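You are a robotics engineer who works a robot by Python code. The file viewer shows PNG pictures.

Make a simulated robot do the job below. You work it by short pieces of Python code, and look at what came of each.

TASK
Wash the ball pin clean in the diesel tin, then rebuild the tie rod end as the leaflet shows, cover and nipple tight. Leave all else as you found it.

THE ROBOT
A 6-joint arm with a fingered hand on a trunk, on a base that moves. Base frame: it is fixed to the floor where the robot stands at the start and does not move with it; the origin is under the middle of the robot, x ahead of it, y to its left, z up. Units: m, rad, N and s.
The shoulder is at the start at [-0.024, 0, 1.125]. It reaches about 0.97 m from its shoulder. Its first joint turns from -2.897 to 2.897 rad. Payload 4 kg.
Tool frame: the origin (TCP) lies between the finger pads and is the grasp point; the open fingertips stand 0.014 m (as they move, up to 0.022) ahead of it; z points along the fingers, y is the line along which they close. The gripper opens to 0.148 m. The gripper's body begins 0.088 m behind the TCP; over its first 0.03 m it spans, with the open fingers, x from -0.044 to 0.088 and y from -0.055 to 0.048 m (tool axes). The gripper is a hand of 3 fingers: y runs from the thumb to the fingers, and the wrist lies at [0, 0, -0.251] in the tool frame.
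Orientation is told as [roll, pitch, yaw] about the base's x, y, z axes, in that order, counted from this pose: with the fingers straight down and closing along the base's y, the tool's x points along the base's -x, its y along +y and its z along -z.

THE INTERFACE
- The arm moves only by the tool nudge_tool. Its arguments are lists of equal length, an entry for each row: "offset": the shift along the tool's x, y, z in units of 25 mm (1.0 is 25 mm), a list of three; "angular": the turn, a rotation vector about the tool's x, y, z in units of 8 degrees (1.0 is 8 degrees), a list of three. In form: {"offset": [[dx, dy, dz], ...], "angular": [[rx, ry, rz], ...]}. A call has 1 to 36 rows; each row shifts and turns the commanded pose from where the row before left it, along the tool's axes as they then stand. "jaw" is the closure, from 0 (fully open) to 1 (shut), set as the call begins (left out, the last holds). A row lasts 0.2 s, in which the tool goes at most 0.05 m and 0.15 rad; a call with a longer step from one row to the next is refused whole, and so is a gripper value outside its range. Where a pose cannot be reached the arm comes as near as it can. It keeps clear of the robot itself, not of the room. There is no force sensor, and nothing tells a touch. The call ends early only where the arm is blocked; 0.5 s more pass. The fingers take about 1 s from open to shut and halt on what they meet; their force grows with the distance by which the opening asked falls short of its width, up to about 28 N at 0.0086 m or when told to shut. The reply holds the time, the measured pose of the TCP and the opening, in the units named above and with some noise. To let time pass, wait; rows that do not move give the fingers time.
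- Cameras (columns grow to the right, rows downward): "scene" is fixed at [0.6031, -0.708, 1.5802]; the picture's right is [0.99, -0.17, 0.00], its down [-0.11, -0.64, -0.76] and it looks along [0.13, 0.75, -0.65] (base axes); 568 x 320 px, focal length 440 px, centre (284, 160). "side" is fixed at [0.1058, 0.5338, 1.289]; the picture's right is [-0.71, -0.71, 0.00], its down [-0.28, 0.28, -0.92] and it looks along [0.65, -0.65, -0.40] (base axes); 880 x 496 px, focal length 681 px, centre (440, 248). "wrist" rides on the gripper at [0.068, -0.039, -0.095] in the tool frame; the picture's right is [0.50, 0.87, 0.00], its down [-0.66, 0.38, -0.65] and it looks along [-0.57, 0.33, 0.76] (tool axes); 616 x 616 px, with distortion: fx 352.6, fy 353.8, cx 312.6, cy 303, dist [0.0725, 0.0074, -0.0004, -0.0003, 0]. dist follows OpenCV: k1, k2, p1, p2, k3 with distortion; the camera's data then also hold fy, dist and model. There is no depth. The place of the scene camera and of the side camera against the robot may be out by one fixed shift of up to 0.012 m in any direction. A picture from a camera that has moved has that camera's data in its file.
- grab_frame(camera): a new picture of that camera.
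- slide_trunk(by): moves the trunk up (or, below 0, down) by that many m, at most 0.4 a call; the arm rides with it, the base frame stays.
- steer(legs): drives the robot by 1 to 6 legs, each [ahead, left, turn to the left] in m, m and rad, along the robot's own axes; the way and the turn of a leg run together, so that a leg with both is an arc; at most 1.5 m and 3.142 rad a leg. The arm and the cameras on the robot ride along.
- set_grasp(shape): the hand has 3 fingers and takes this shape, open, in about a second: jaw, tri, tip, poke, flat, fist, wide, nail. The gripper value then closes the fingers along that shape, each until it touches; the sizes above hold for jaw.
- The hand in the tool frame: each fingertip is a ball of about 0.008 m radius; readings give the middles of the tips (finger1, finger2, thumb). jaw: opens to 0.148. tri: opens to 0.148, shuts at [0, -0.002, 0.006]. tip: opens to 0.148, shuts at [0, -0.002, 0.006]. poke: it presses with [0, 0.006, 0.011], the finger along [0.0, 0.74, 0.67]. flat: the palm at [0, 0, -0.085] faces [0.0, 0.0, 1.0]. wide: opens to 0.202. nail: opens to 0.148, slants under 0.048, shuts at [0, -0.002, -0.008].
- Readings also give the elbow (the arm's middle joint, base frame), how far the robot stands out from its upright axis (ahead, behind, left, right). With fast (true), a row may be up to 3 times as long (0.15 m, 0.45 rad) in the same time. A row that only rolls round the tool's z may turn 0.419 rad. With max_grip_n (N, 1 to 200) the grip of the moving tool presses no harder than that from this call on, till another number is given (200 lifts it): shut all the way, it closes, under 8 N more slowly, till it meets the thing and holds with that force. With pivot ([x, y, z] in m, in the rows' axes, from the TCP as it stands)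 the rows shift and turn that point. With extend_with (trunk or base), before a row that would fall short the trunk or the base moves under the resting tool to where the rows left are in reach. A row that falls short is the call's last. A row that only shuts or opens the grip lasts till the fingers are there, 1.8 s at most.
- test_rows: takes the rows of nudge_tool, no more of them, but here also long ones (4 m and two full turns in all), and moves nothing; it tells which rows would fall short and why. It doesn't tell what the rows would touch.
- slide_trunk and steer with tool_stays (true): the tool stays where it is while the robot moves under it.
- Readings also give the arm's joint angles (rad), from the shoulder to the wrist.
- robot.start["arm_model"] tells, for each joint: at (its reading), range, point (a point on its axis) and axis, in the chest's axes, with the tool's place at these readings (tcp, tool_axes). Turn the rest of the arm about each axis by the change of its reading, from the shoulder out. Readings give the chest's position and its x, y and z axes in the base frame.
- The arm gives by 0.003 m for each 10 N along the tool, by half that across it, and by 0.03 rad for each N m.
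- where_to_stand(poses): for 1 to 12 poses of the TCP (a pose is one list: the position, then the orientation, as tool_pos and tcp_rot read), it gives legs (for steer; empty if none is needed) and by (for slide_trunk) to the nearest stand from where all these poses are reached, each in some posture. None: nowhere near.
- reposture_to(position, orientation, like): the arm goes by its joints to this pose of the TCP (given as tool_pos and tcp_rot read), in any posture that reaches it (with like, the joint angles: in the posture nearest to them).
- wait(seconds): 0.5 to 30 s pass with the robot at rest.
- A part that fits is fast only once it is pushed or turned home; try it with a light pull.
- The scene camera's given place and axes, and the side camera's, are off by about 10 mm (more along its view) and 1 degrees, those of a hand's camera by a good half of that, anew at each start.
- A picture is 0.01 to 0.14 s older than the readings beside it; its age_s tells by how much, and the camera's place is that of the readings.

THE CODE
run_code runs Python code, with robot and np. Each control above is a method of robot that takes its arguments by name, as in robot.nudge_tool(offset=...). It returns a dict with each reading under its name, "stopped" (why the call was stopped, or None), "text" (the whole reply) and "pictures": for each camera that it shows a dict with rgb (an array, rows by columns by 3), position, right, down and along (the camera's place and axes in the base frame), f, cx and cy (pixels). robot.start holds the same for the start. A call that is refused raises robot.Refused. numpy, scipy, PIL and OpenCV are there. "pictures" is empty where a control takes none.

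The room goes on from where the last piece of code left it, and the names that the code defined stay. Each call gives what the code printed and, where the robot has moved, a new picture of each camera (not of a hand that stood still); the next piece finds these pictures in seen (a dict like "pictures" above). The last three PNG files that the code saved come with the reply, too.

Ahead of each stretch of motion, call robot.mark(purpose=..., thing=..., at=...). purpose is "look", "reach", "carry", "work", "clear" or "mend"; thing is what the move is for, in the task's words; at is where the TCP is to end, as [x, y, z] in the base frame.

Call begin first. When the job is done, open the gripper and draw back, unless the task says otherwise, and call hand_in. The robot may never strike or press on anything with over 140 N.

Request:
begin()

```text
The code runs in /workdir/runs/start0.
time: 0.0
tool_pos: [0.3467, -0.0179, 1.0632]
tcp_rot: [-0.001, -0.001, 0.0]
finger_gap: 0.1479
shape: jaw
fingertips: [[0.0712, 0.0404, 0.0051], [-0.0711, 0.0415, 0.0062], [-0.0009, -0.0825, 0.0057]]
joint angles: [0.051, -0.038, 0.0, 2.133, 0.009, 0.913, -1.625]
elbow: [0.049, -0.0038, 1.4936]
trunk travel left (down, up): [-0.275, 0.042]
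robot x, y, heading: [-0.0014, 0.0, -0.002]
stands out: [0.428, 0.278, 0.341, 0.26]
chest position: [-0.0541, -0.0006, 1.1292]
chest axes: [[0.9912, 0.0, -0.1322], [0.0, 1.0, 0.0], [0.1322, 0.0, 0.9912]]
at 0 s; pictures: scene, wrist, side
```

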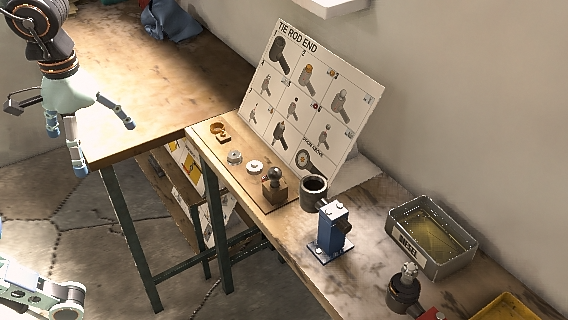

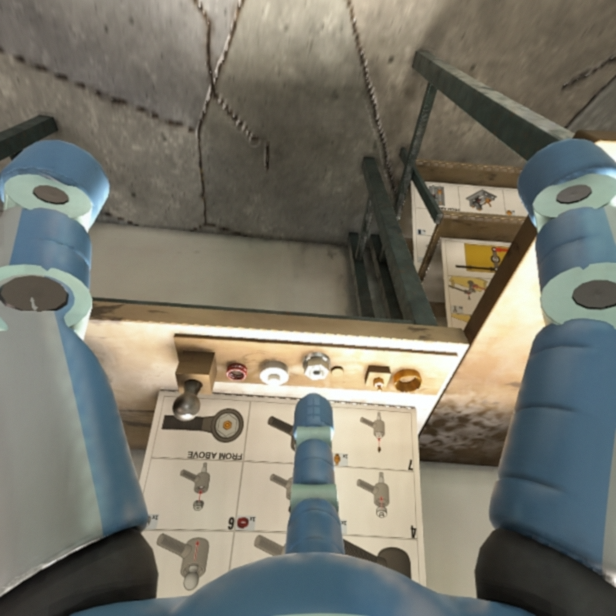

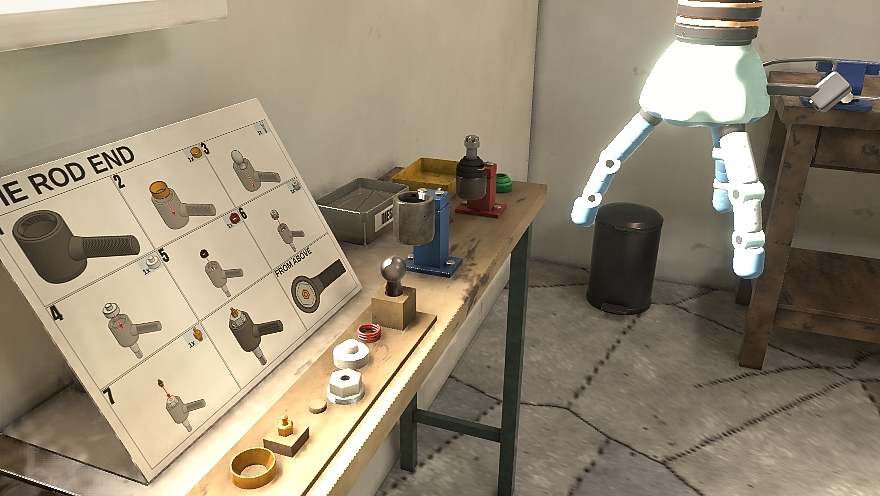

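```python
from PIL import Image
import cv2, json
print(robot.start.keys())
for k,v in robot.start.items():
    if k not in('pictures','text'): print(k, v)
P=robot.start['pictures']
for c,p in P.items():
    print(c,{k:v for k,v in p.items() if k!='rgb'})
def crop(img,box,s,name):
    im=Image.fromarray(img).crop(box)
    im=im.resize((int(im.width*s),int(im.height*s)),Image.LANCZOS); im.save(name)
crop(P['side']['rgb'],(0,90,380,490),3.2,'a.png')
crop(P['side']['rgb'],(200,120,560,496),3.2,'b.png')
crop(P['scene']['rgb'],(180,0,568,320),3.5,'c.png')
```

```text
dict_keys(['stopped', 'text', 'time', 'tool_pos', 'tcp_rot', 'finger_gap', 'shape', 'fingertips', 'joint angles', 'elbow', 'trunk travel left (down, up)', 'robot x, y, heading', 'stands out', 'chest position', 'chest axes', 'pictures', 'arm_model'])
stopped None
time 0.0
tool_pos [0.3467, -0.0179, 1.0632]
tcp_rot [-0.001, -0.001, 0.0]
finger_gap 0.1479
shape jaw
fingertips [[0.0712, 0.0404, 0.0051], [-0.0711, 0.0415, 0.0062], [-0.0009, -0.0825, 0.0057]]
joint angles [0.051, -0.038, 0.0, 2.133, 0.009, 0.913, -1.625]
elbow [0.049, -0.0038, 1.4936]
trunk travel left (down, up) [-0.275, 0.042]
robot x, y, heading [-0.0014, 0.0, -0.002]
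stands out [0.428, 0.278, 0.341, 0.26]
chest position [-0.0541, -0.0006, 1.1292]
chest axes [[0.9912, 0.0, -0.1322], [0.0, 1.0, 0.0], [0.1322, 0.0, 0.9912]]
arm_model {'at': [0.04992, -0.03805, 0.0, 2.13367, 0.00838, 0.91351, -1.62525], 'range': [[-2.86234, 2.86234], [-1.46608, 2.05949], [0.0, 0.0], [0.03491, 2.56563], [-2.86234, 2.86234], [-2.00713, 2.00713], [-3.00197, 3.00197]], 'point': [[0.03, 0.0, -0.1675], [0.03, 0.0, 0.0], [0.0257, 0.0002, 0.1122], [0.0537, -0.0012, 0.3756], [0.1684, -0.0069, 0.3531], [0.3715, -0.017, 0.2353], [0.3807, -0.017, 0.1659]], 'axis': [[0.0, 0.0, -1.0], [0.0499, 0.9988, 0.0], [0.0, 0.0, 0.0], [0.0499, 0.9988, 0.0], [0.8643, -0.0431, -0.501], [0.054, 0.9985, 0.0072], [0.1322, 0.0, -0.9912]], 'slides': [False, False, False, False, False, False, False], 'tcp': [0.4046, -0.017, -0.0132], 'tool_axes': [[-0.9912, 0.0, -0.1322], [0.0, 1.0, 0.0], [0.1322, 0.0, -0.9912]]}
scene {'position': array([ 0.6031, -0.708 ,  1.5802]), 'right': array([ 0.9852, -0.1715,  0.    ]), 'down': array([-0.1122, -0.6442, -0.7566]), 'along': array([ 0.1298,  0.7454, -0.6539]), 'f': 439.6, 'cx': 284.0, 'cy': 160.0, 'age_s': 0.099}
wrist {'position': array([ 0.277 , -0.0553,  1.1578]), 'right': array([-4.989e-01,  8.667e-01,  7.000e-04]), 'down': array([0.656 , 0.377 , 0.6539]), 'along': array([ 0.5664,  0.3266, -0.7566]), 'f': 352.6, 'cx': 312.6, 'cy': 303.0, 'fy': 353.8, 'dist': array([ 0.0725,  0.0074, -0.0004, -0.0003,  0.    ]), 'model': 'radial', 'age_s': 0.082}
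side {'position': array([0.1058, 0.5338, 1.289 ]), 'right': array([-0.7074, -0.7068,  0.    ]), 'down': array([-0.2826,  0.2828, -0.9166]), 'along': array([ 0.6479, -0.6484, -0.3998]), 'f': 681.4, 'cx': 440.0, 'cy': 248.0, 'age_s': 0.105}
at 0 s; pictures: a.png, b.png, c.png
```

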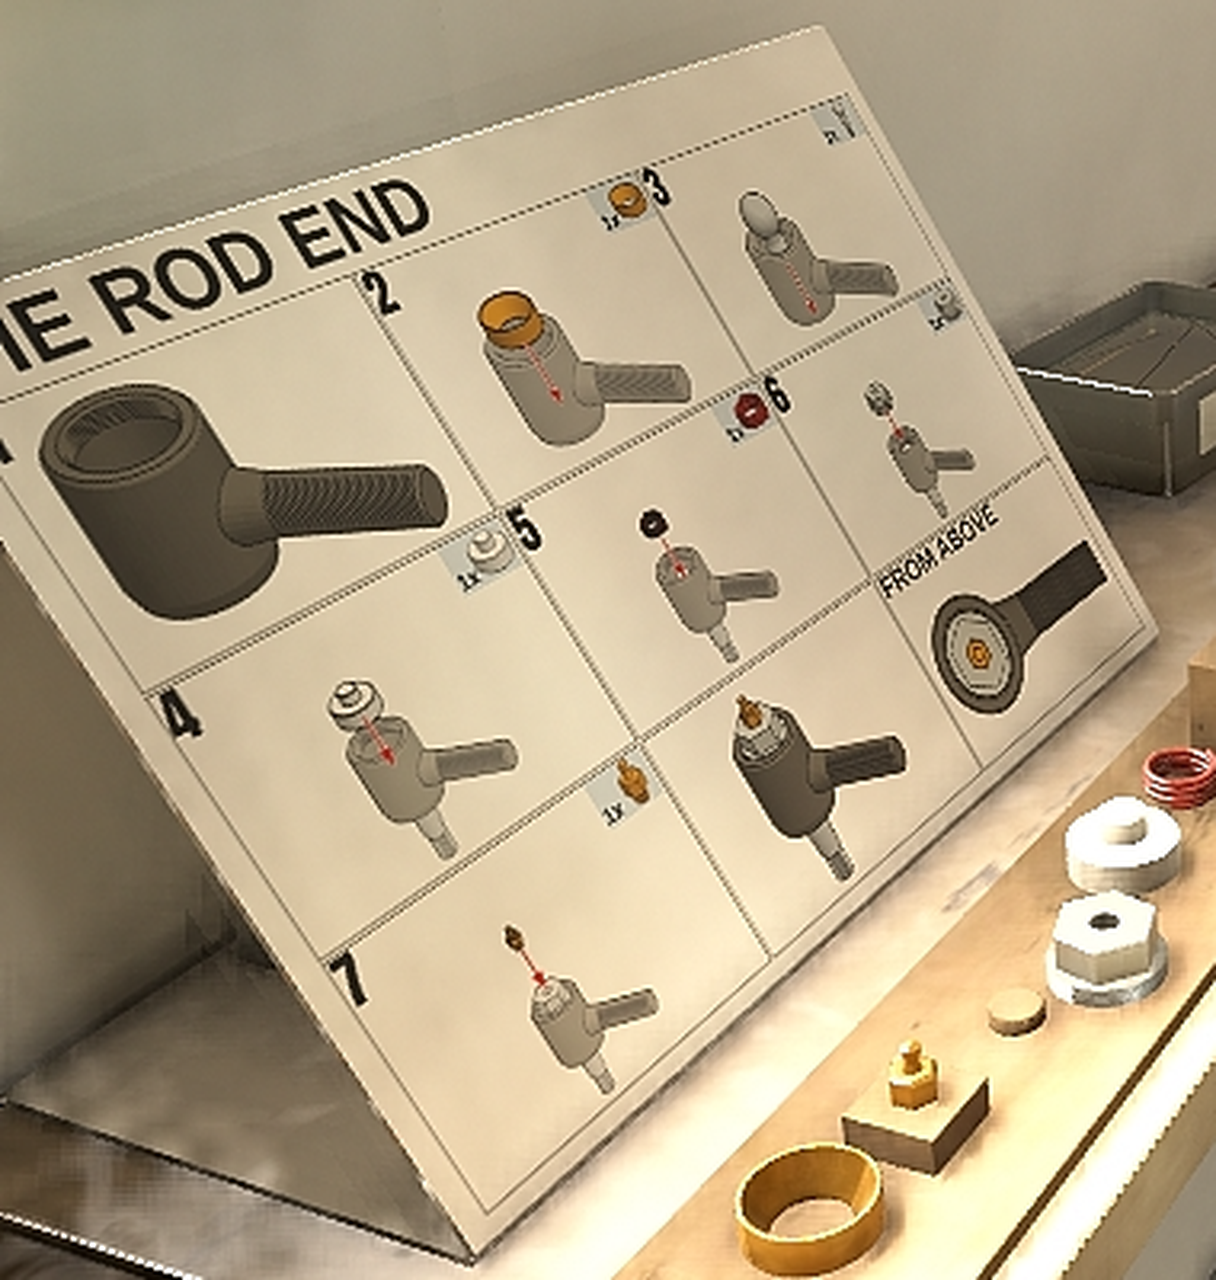

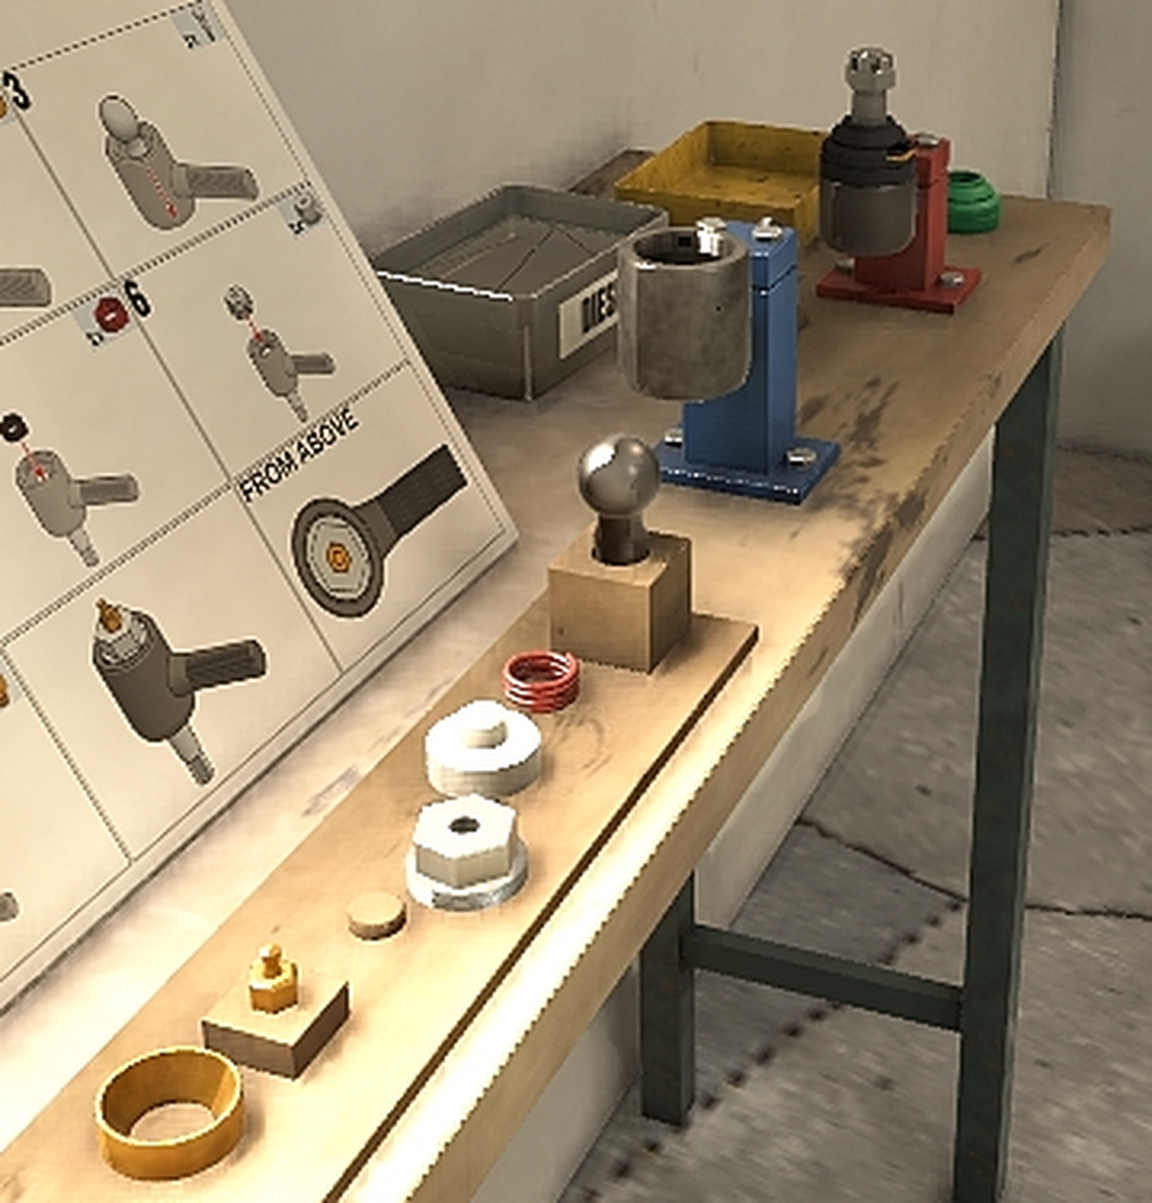

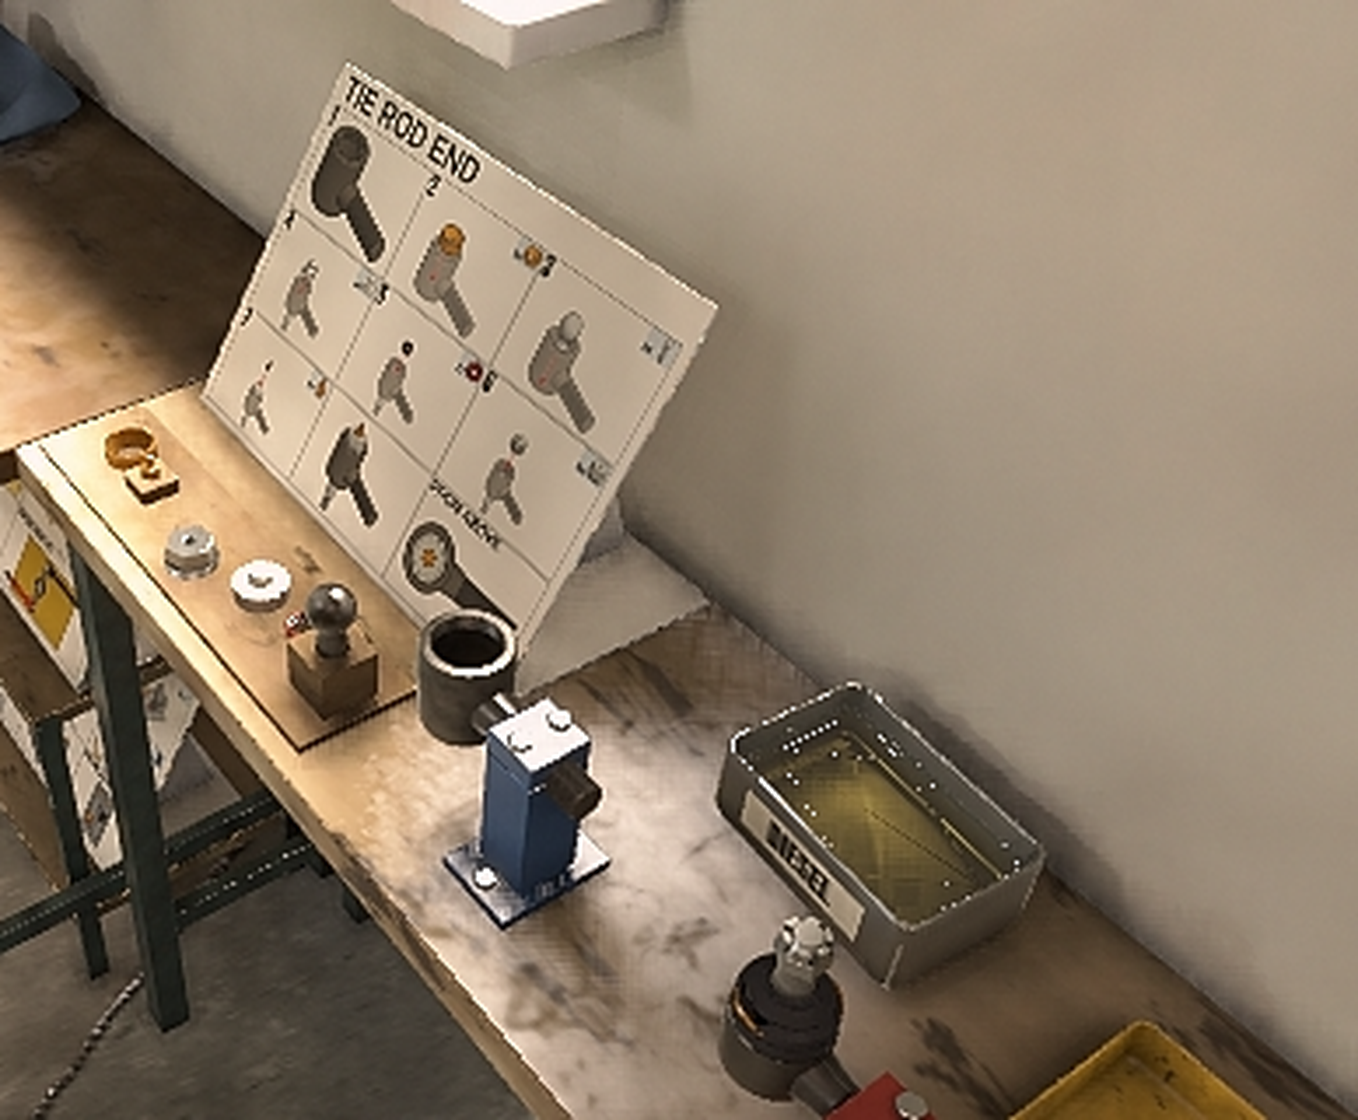

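```python
def avg(cam,n=6):
    fr=[]
    for i in range(n):
        r=robot.grab_frame(camera=cam)
        p=r['pictures'][cam]; fr.append(p['rgb'].astype(float))
    q=dict(p); q['rgb']=np.clip(np.mean(fr,0)+.5,0,255).astype(np.uint8)
    return q
S0={c:avg(c) for c in('scene','side','wrist')}
print(robot.grab_frame(camera='wrist').keys())
from PIL import ImageDraw
def zoom(p,box,s,name,step=10,pts=None,grid=True):
    img=p['rgb'] if isinstance(p,dict) else p
    im=Image.fromarray(img).crop(box)
    im=im.resize((int(im.width*s),int(im.height*s)),Image.BICUBIC)
    d=ImageDraw.Draw(im)
    if grid:
        for x in range((box[0]//step+1)*step,box[2],step):
            X=(x-box[0]+.5)*s; d.line([(X,0),(X,8)],fill=(0,255,0)); d.text((X-8,9),str(x),fill=(0,255,0))
        for y in range((box[1]//step+1)*step,box[3],step):
            Y=(y-box[1]+.5)*s; d.line([(0,Y),(8,Y)],fill=(0,255,0)); d.text((10,Y-5),str(y),fill=(0,255,0))
    if pts is not None:
        for q in pts:
            X=(q[0]-box[0]+.5)*s;Y=(q[1]-box[1]+.5)*s
            d.ellipse([X-1.5,Y-1.5,X+1.5,Y+1.5],fill=(0,255,255))
    im.save(name)
zoom(S0['wrist'],(140,310,470,616),4,'a.png',20)
zoom(S0['side'],(220,300,400,496),7,'b.png')
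zoom(S0['side'],(340,160,500,340),7,'c.png')
```

```text
dict_keys(['stopped', 'text', 'taken', 'pictures'])
at 0 s; pictures: a.png, b.png, c.png
```

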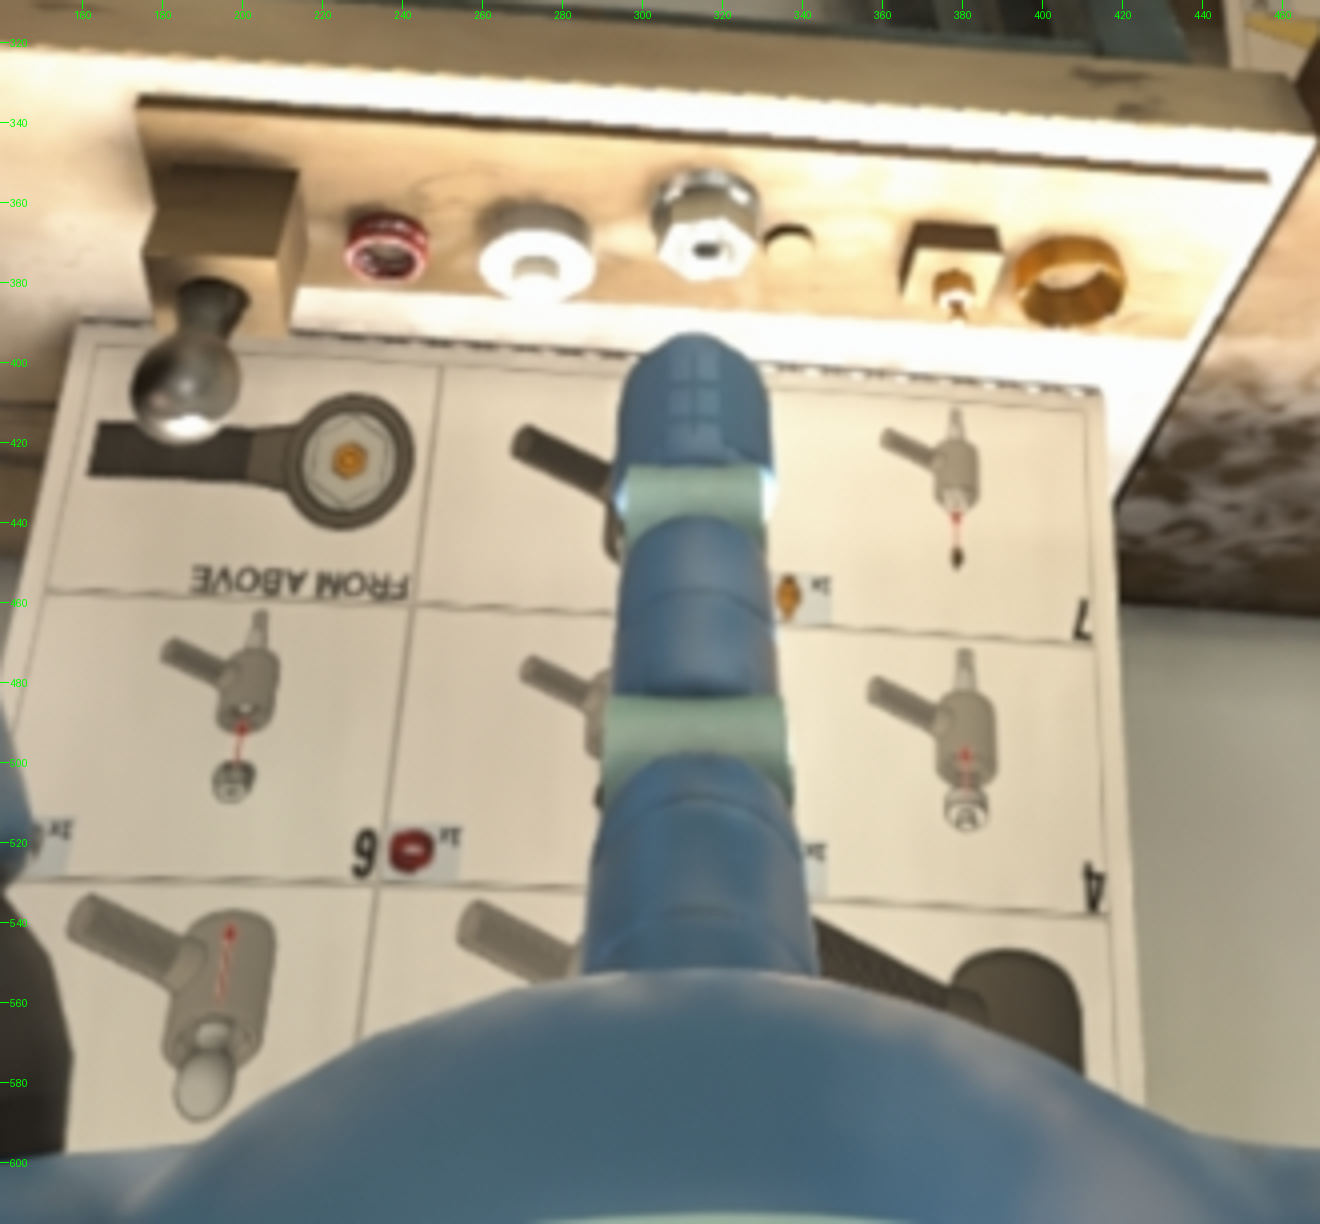

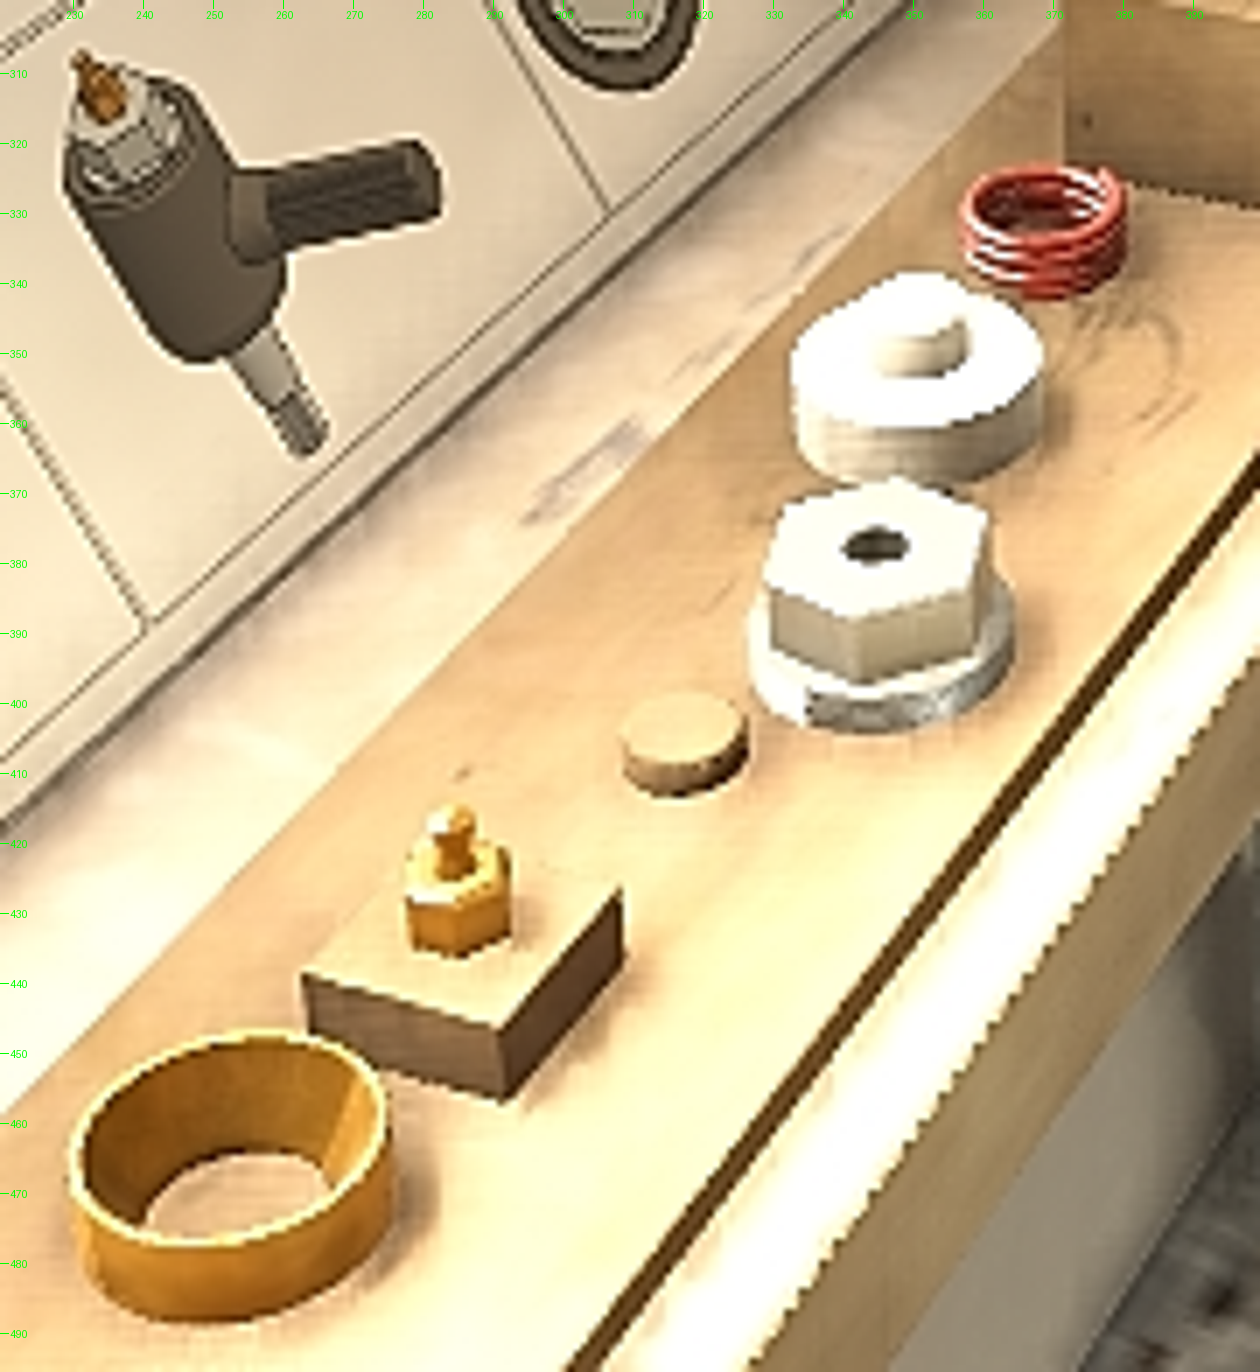

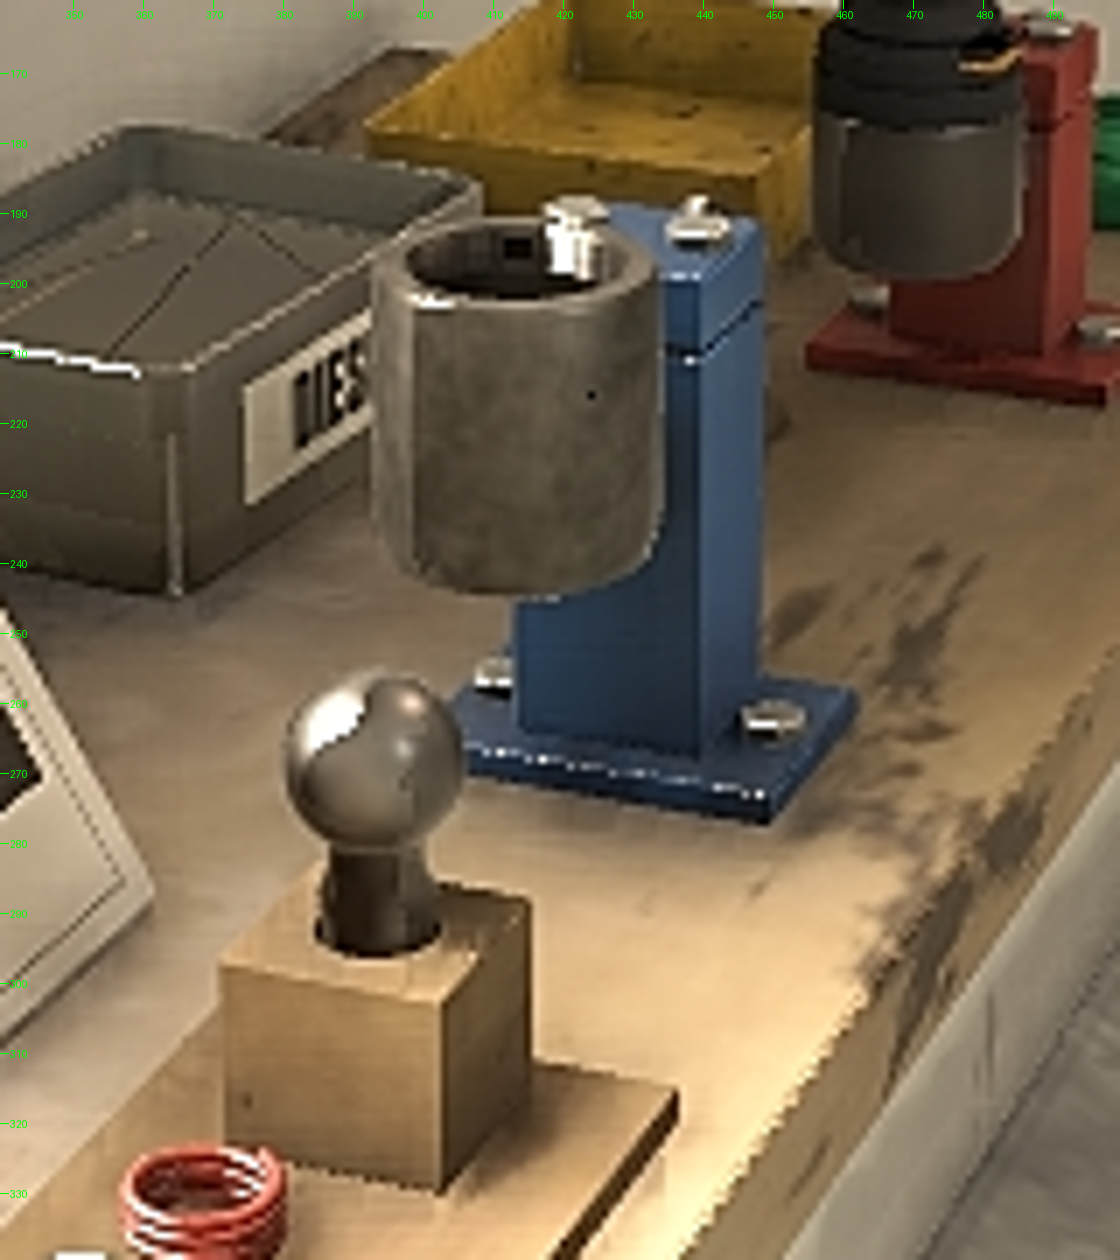

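```python
zoom(S0['scene'],(180,105,310,225),10,'a.png')
zoom(S0['scene'],(285,160,495,320),6,'b.png')
zoom(S0['side'],(300,120,560,290),5,'c.png')
```

```text
at 0 s; pictures: a.png, b.png, c.png
```

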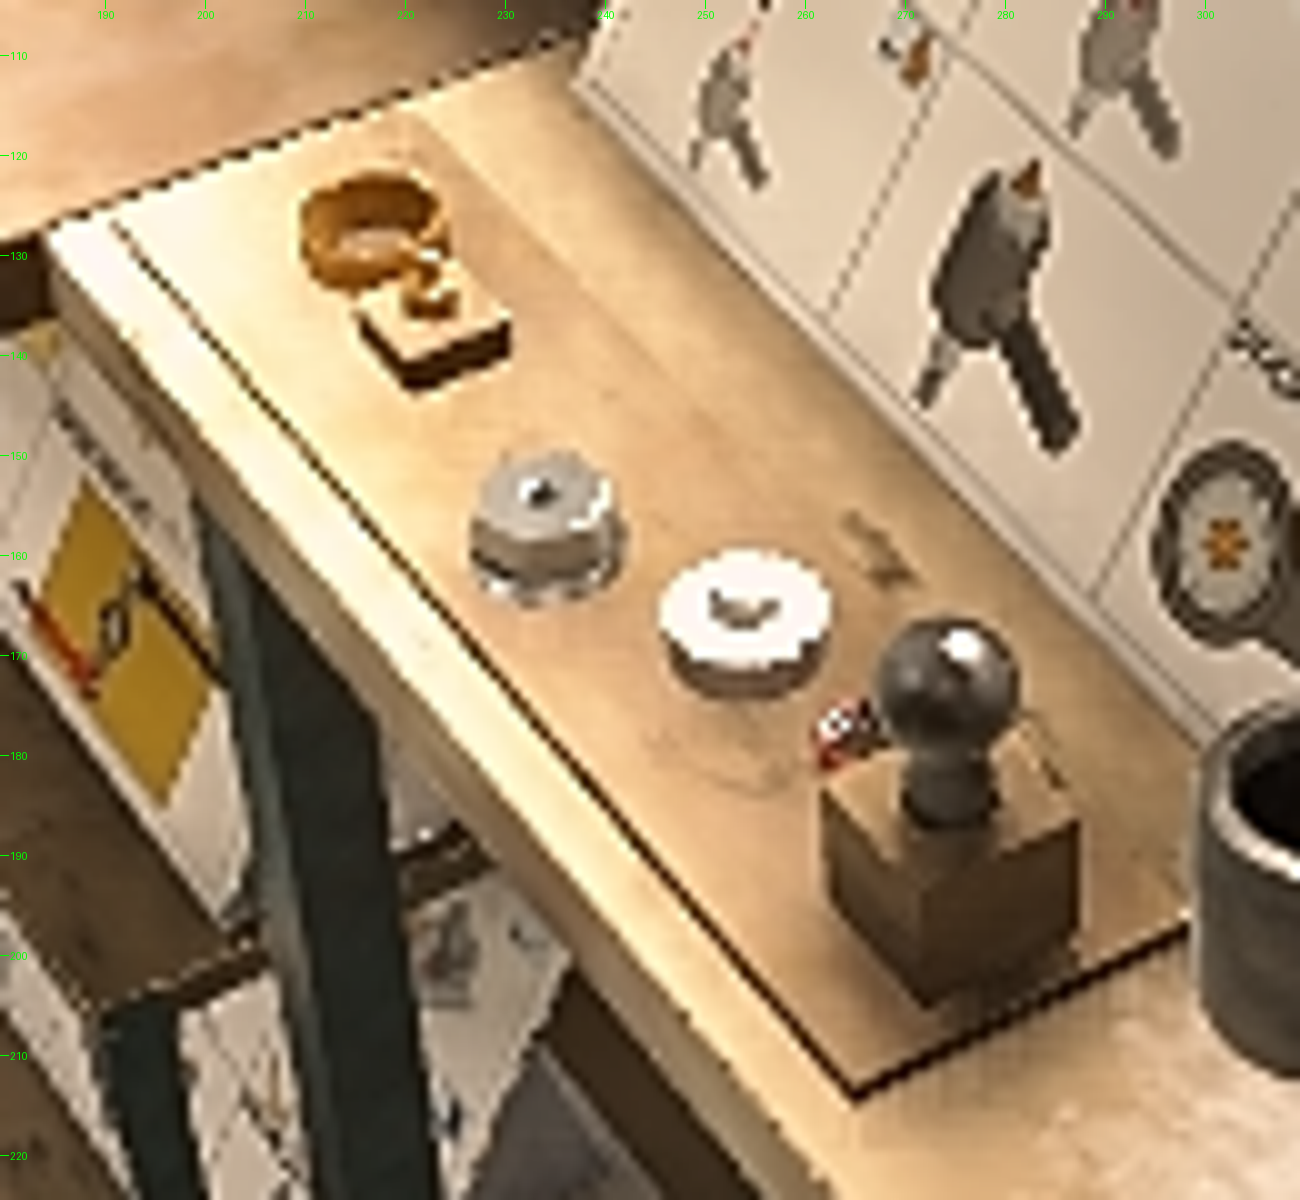

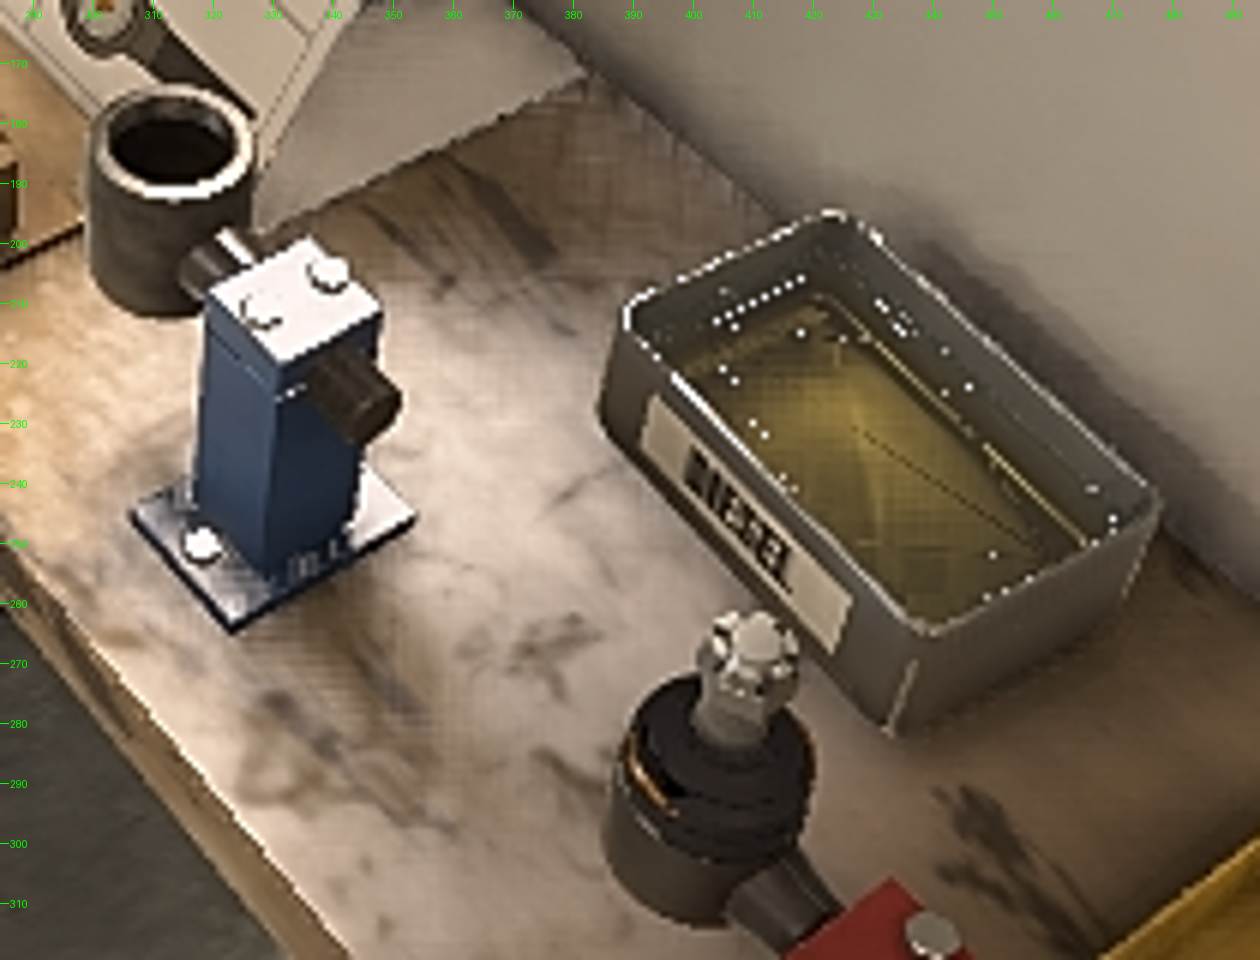

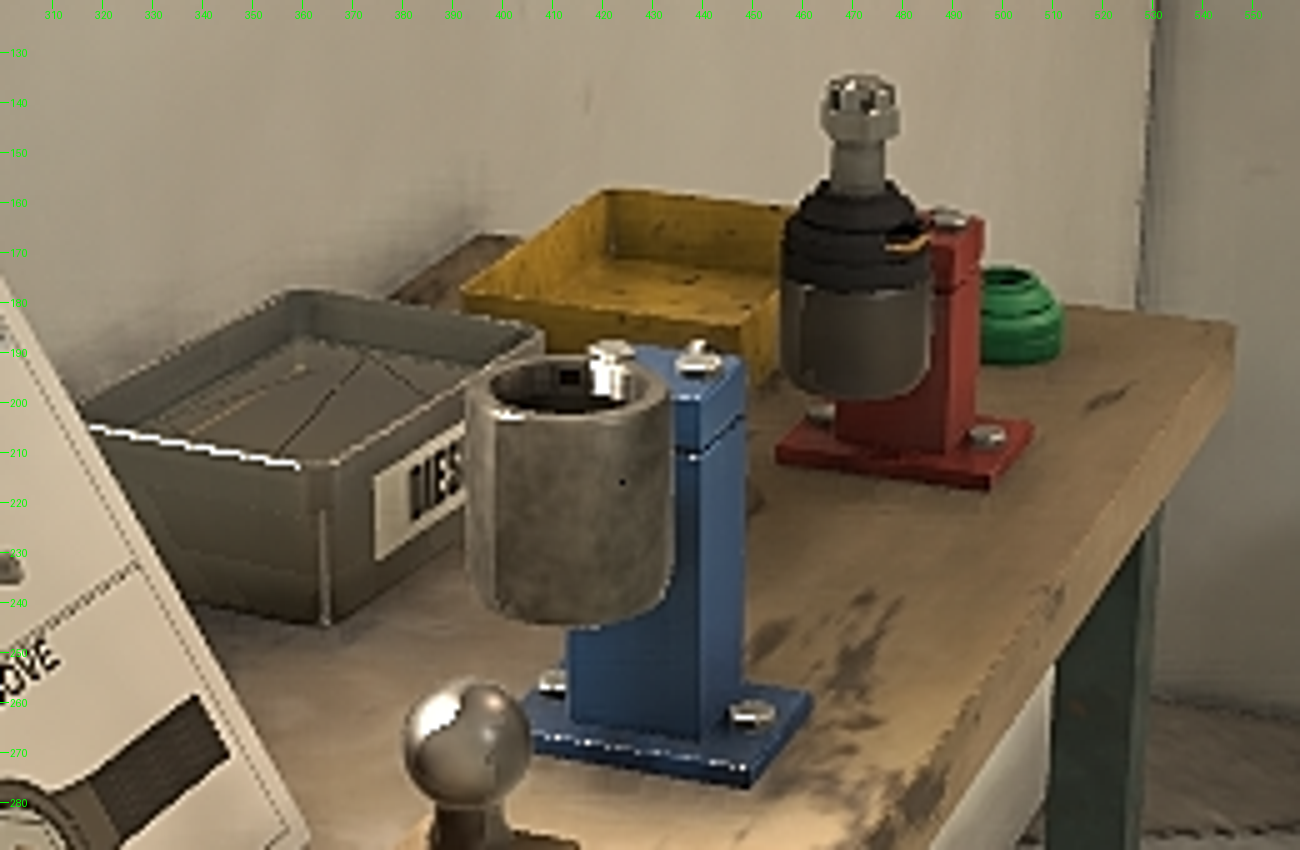

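```python
from scipy.spatial.transform import Rotation as Ro
from scipy.optimize import least_squares
np.set_printoptions(precision=4,suppress=True,linewidth=150)
def camR(p): 
    M=np.array([p['right'],p['down'],p['along']]).T
    U,_,V=np.linalg.svd(M); return U@V
def proj(p,X):
    X=np.atleast_2d(X); c=(X-p['position'])@camR(p)
    x=c[:,0]/c[:,2]; y=c[:,1]/c[:,2]
    if 'dist' in p:
        k1,k2,p1,p2,k3=p['dist']; r2=x*x+y*y; f=1+k1*r2+k2*r2*r2+k3*r2**3
        x,y=x*f+2*p1*x*y+p2*(r2+2*x*x), y*f+p1*(r2+2*y*y)+2*p2*x*y
    return np.c_[p['f']*x+p['cx'],p.get('fy',p['f'])*y+p['cy']]
def ray(p,uv):
    K=np.array([[p['f'],0,p['cx']],[0,p.get('fy',p['f']),p['cy']],[0,0,1.]])
    n=cv2.undistortPoints(np.array([[uv]],float),K,np.array(p.get('dist',np.zeros(5)),float))[0,0]
    d=camR(p)@np.r_[n,1]; return d/np.linalg.norm(d)
def onz(p,uv,z):
    d=ray(p,uv); return p['position']+d*(z-p['position'][2])/d[2]
def tri(obs):
    A=np.zeros((3,3));b=np.zeros(3)
    for p,uv in obs:
        d=ray(p,uv);M=np.eye(3)-np.outer(d,d);A+=M;b+=M@p['position']
    X=np.linalg.solve(A,b)
    return X,[ (proj(p,X)[0]-uv).round(1) for p,uv in obs]
Z=lambda x0,y0,s:(lambda X,Y:(x0+X/s,y0+Y/s))
w=Z(140,310,4); sb=Z(220,300,7); sc=Z(340,160,7); ca=Z(180,105,10); cb=Z(285,160,6); sd=Z(300,120,5)
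OB={
'ball':dict(wrist=w(186,388),side=sc(373,759),scene=ca(949,683)),
'coverhole':dict(wrist=w(707,249),side=sb(875,546),scene=ca(541,494)),
'boardc':dict(wrist=w(139,105),side=sc(677,1090),scene=ca(855,1085)),
'blk_nl_top':dict(wrist=w(306,257),side=sc(441,1001),scene=ca(820,790)),
'blk_nr_top':dict(wrist=w(143,249),side=sc(530,900),scene=ca(917,878)),
'nipblk_nl':dict(wrist=w(1003,255),side=sb(501,1028),scene=ca(355,310)),
'nipblk_nr':dict(wrist=w(905,251),side=sb(622,884),scene=ca(405,368)),
'ringtop':dict(wrist=w(1070,287),side=sb(229,1139),scene=ca(372,214)),
'leaf_bl':dict(wrist=w(1103,390),side=(147,481),scene=ca(570,85)),
'leaf_nip':dict(wrist=w(348,461),side=(978/3.2,90+655/3.2),scene=ca(1224,545)),
'housing':dict(side=sc(515,263),scene=cb(171,142)),
'bolt1':dict(side=sc(697,225),scene=cb(262,308)),
'bolt2':dict(side=sc(575,207),scene=cb(329,269)),
'bolt3':dict(side=sc(773,713),scene=cb(200,541)),
'plate_nl':dict(side=sc(770,801),scene=cb(130,513)),
'plate_nr':dict(side=sc(858,690),scene=cb(232,622)),
'castle':dict(side=sd(861,81),scene=cb(757,632)),
'tin_nl':dict(side=sd(325,466),scene=cb(626,310)),
'tin_fr':dict(side=sd(298,291),scene=cb(1159,502)),
'leaf_tr':dict(side=(822/3.2,90+26/3.2),scene=(180+717/3.5,305/3.5)),
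}
for k,o in OB.items():
    print(k,*tri([(S0[c],uv) for c,uv in o.items()]))
R0=np.diag([-1.,1,-1])
def Rof(rpy): return Ro.from_euler('xyz',rpy).as_matrix()@R0
st=robot.start
tips=np.array(st['tool_pos'])+np.array(st['fingertips'])@Rof(st['tcp_rot']).T
print(tips)
zoom(S0['side'],(550,150,800,300),5,'a.png',pts=proj(S0['side'],tips)-.5)
zoom(S0['scene'],(30,80,150,190),10,'b.png',pts=proj(S0['scene'],tips)-.5)
zoom(S0['wrist'],(0,0,616,616),2,'c.png',50,pts=proj(S0['wrist'],tips)-.5)
```

```text
ball [0.7081 0.0099 0.907 ] [array([1.2, 9.2]), array([3.6, 4.2]), array([0.3, 2.3])]
coverhole [0.6254 0.1565 0.8512] [array([2.7, 7.6]), array([4.1, 3.2]), array([0.5, 2.5])]
boardc [ 0.6765 -0.0375  0.8314] [array([0.7, 8.1]), array([3.4, 3.6]), array([-0.3,  2.1])]
blk_nl_top [0.6773 0.0243 0.87  ] [array([-2.9,  8. ]), array([2.3, 6.6]), array([-0.6,  0.7])]
blk_nr_top [ 0.6951 -0.0174  0.8728] [array([1.5, 9.6]), array([3.8, 3.9]), array([-0.1,  2.8])]
nipblk_nl [0.5831 0.2568 0.8407] [array([2.9, 6.1]), array([3.8, 2.8]), array([0.7, 2.1])]
nipblk_nr [0.5964 0.2255 0.8421] [array([4.4, 6. ]), array([4.7, 1.6]), array([1.3, 2.4])]
ringtop [0.5898 0.2956 0.8401] [array([4. , 8.3]), array([4.2, 3.4]), array([0.6, 3.2])]
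leaf_bl [0.6529 0.3713 0.8248] [array([4.5, 8.1]), array([5.6, 4.5]), array([1.2, 2.9])]
leaf_nip [0.7908 0.0905 0.8677] [array([2.2, 7.7]), array([4.7, 4.2]), array([1., 2.])]
housing [ 0.7741 -0.0864  0.9667] [array([2.2, 1.8]), array([ 1.2, -1.6])]
bolt1 [ 0.7894 -0.1541  0.9547] [array([2.2, 1.7]), array([ 1.3, -1.7])]
bolt2 [ 0.8147 -0.1419  0.9556] [array([2.1, 1.7]), array([ 1.2, -1.7])]
bolt3 [ 0.7727 -0.16    0.8441] [array([1.5, 1. ]), array([ 0.9, -1. ])]
plate_nl [ 0.7528 -0.1385  0.8367] [array([1.5, 1. ]), array([ 0.9, -1. ])]
plate_nr [ 0.7765 -0.1912  0.8387] [array([1.3, 0.8]), array([ 0.8, -0.9])]
castle [ 0.8798 -0.3241  0.9933] [array([1.9, 1.5]), array([ 1.6, -2.1])]
tin_nl [ 0.9328 -0.1226  0.8918] [array([1.4, 1.2]), array([ 0.8, -1.2])]
tin_fr [ 1.0782 -0.2311  0.8922] [array([2.3, 2.2]), array([ 1.7, -2.5])]
leaf_tr [0.95   0.0423 1.0981] [array([2.4, 3.3]), array([ 1. , -2.5])]
[[ 0.2755  0.0225  1.058 ]
 [ 0.4178  0.0236  1.057 ]
 [ 0.3476 -0.1004  1.0576]]
at 0 s; pictures: a.png, b.png, c.png
```

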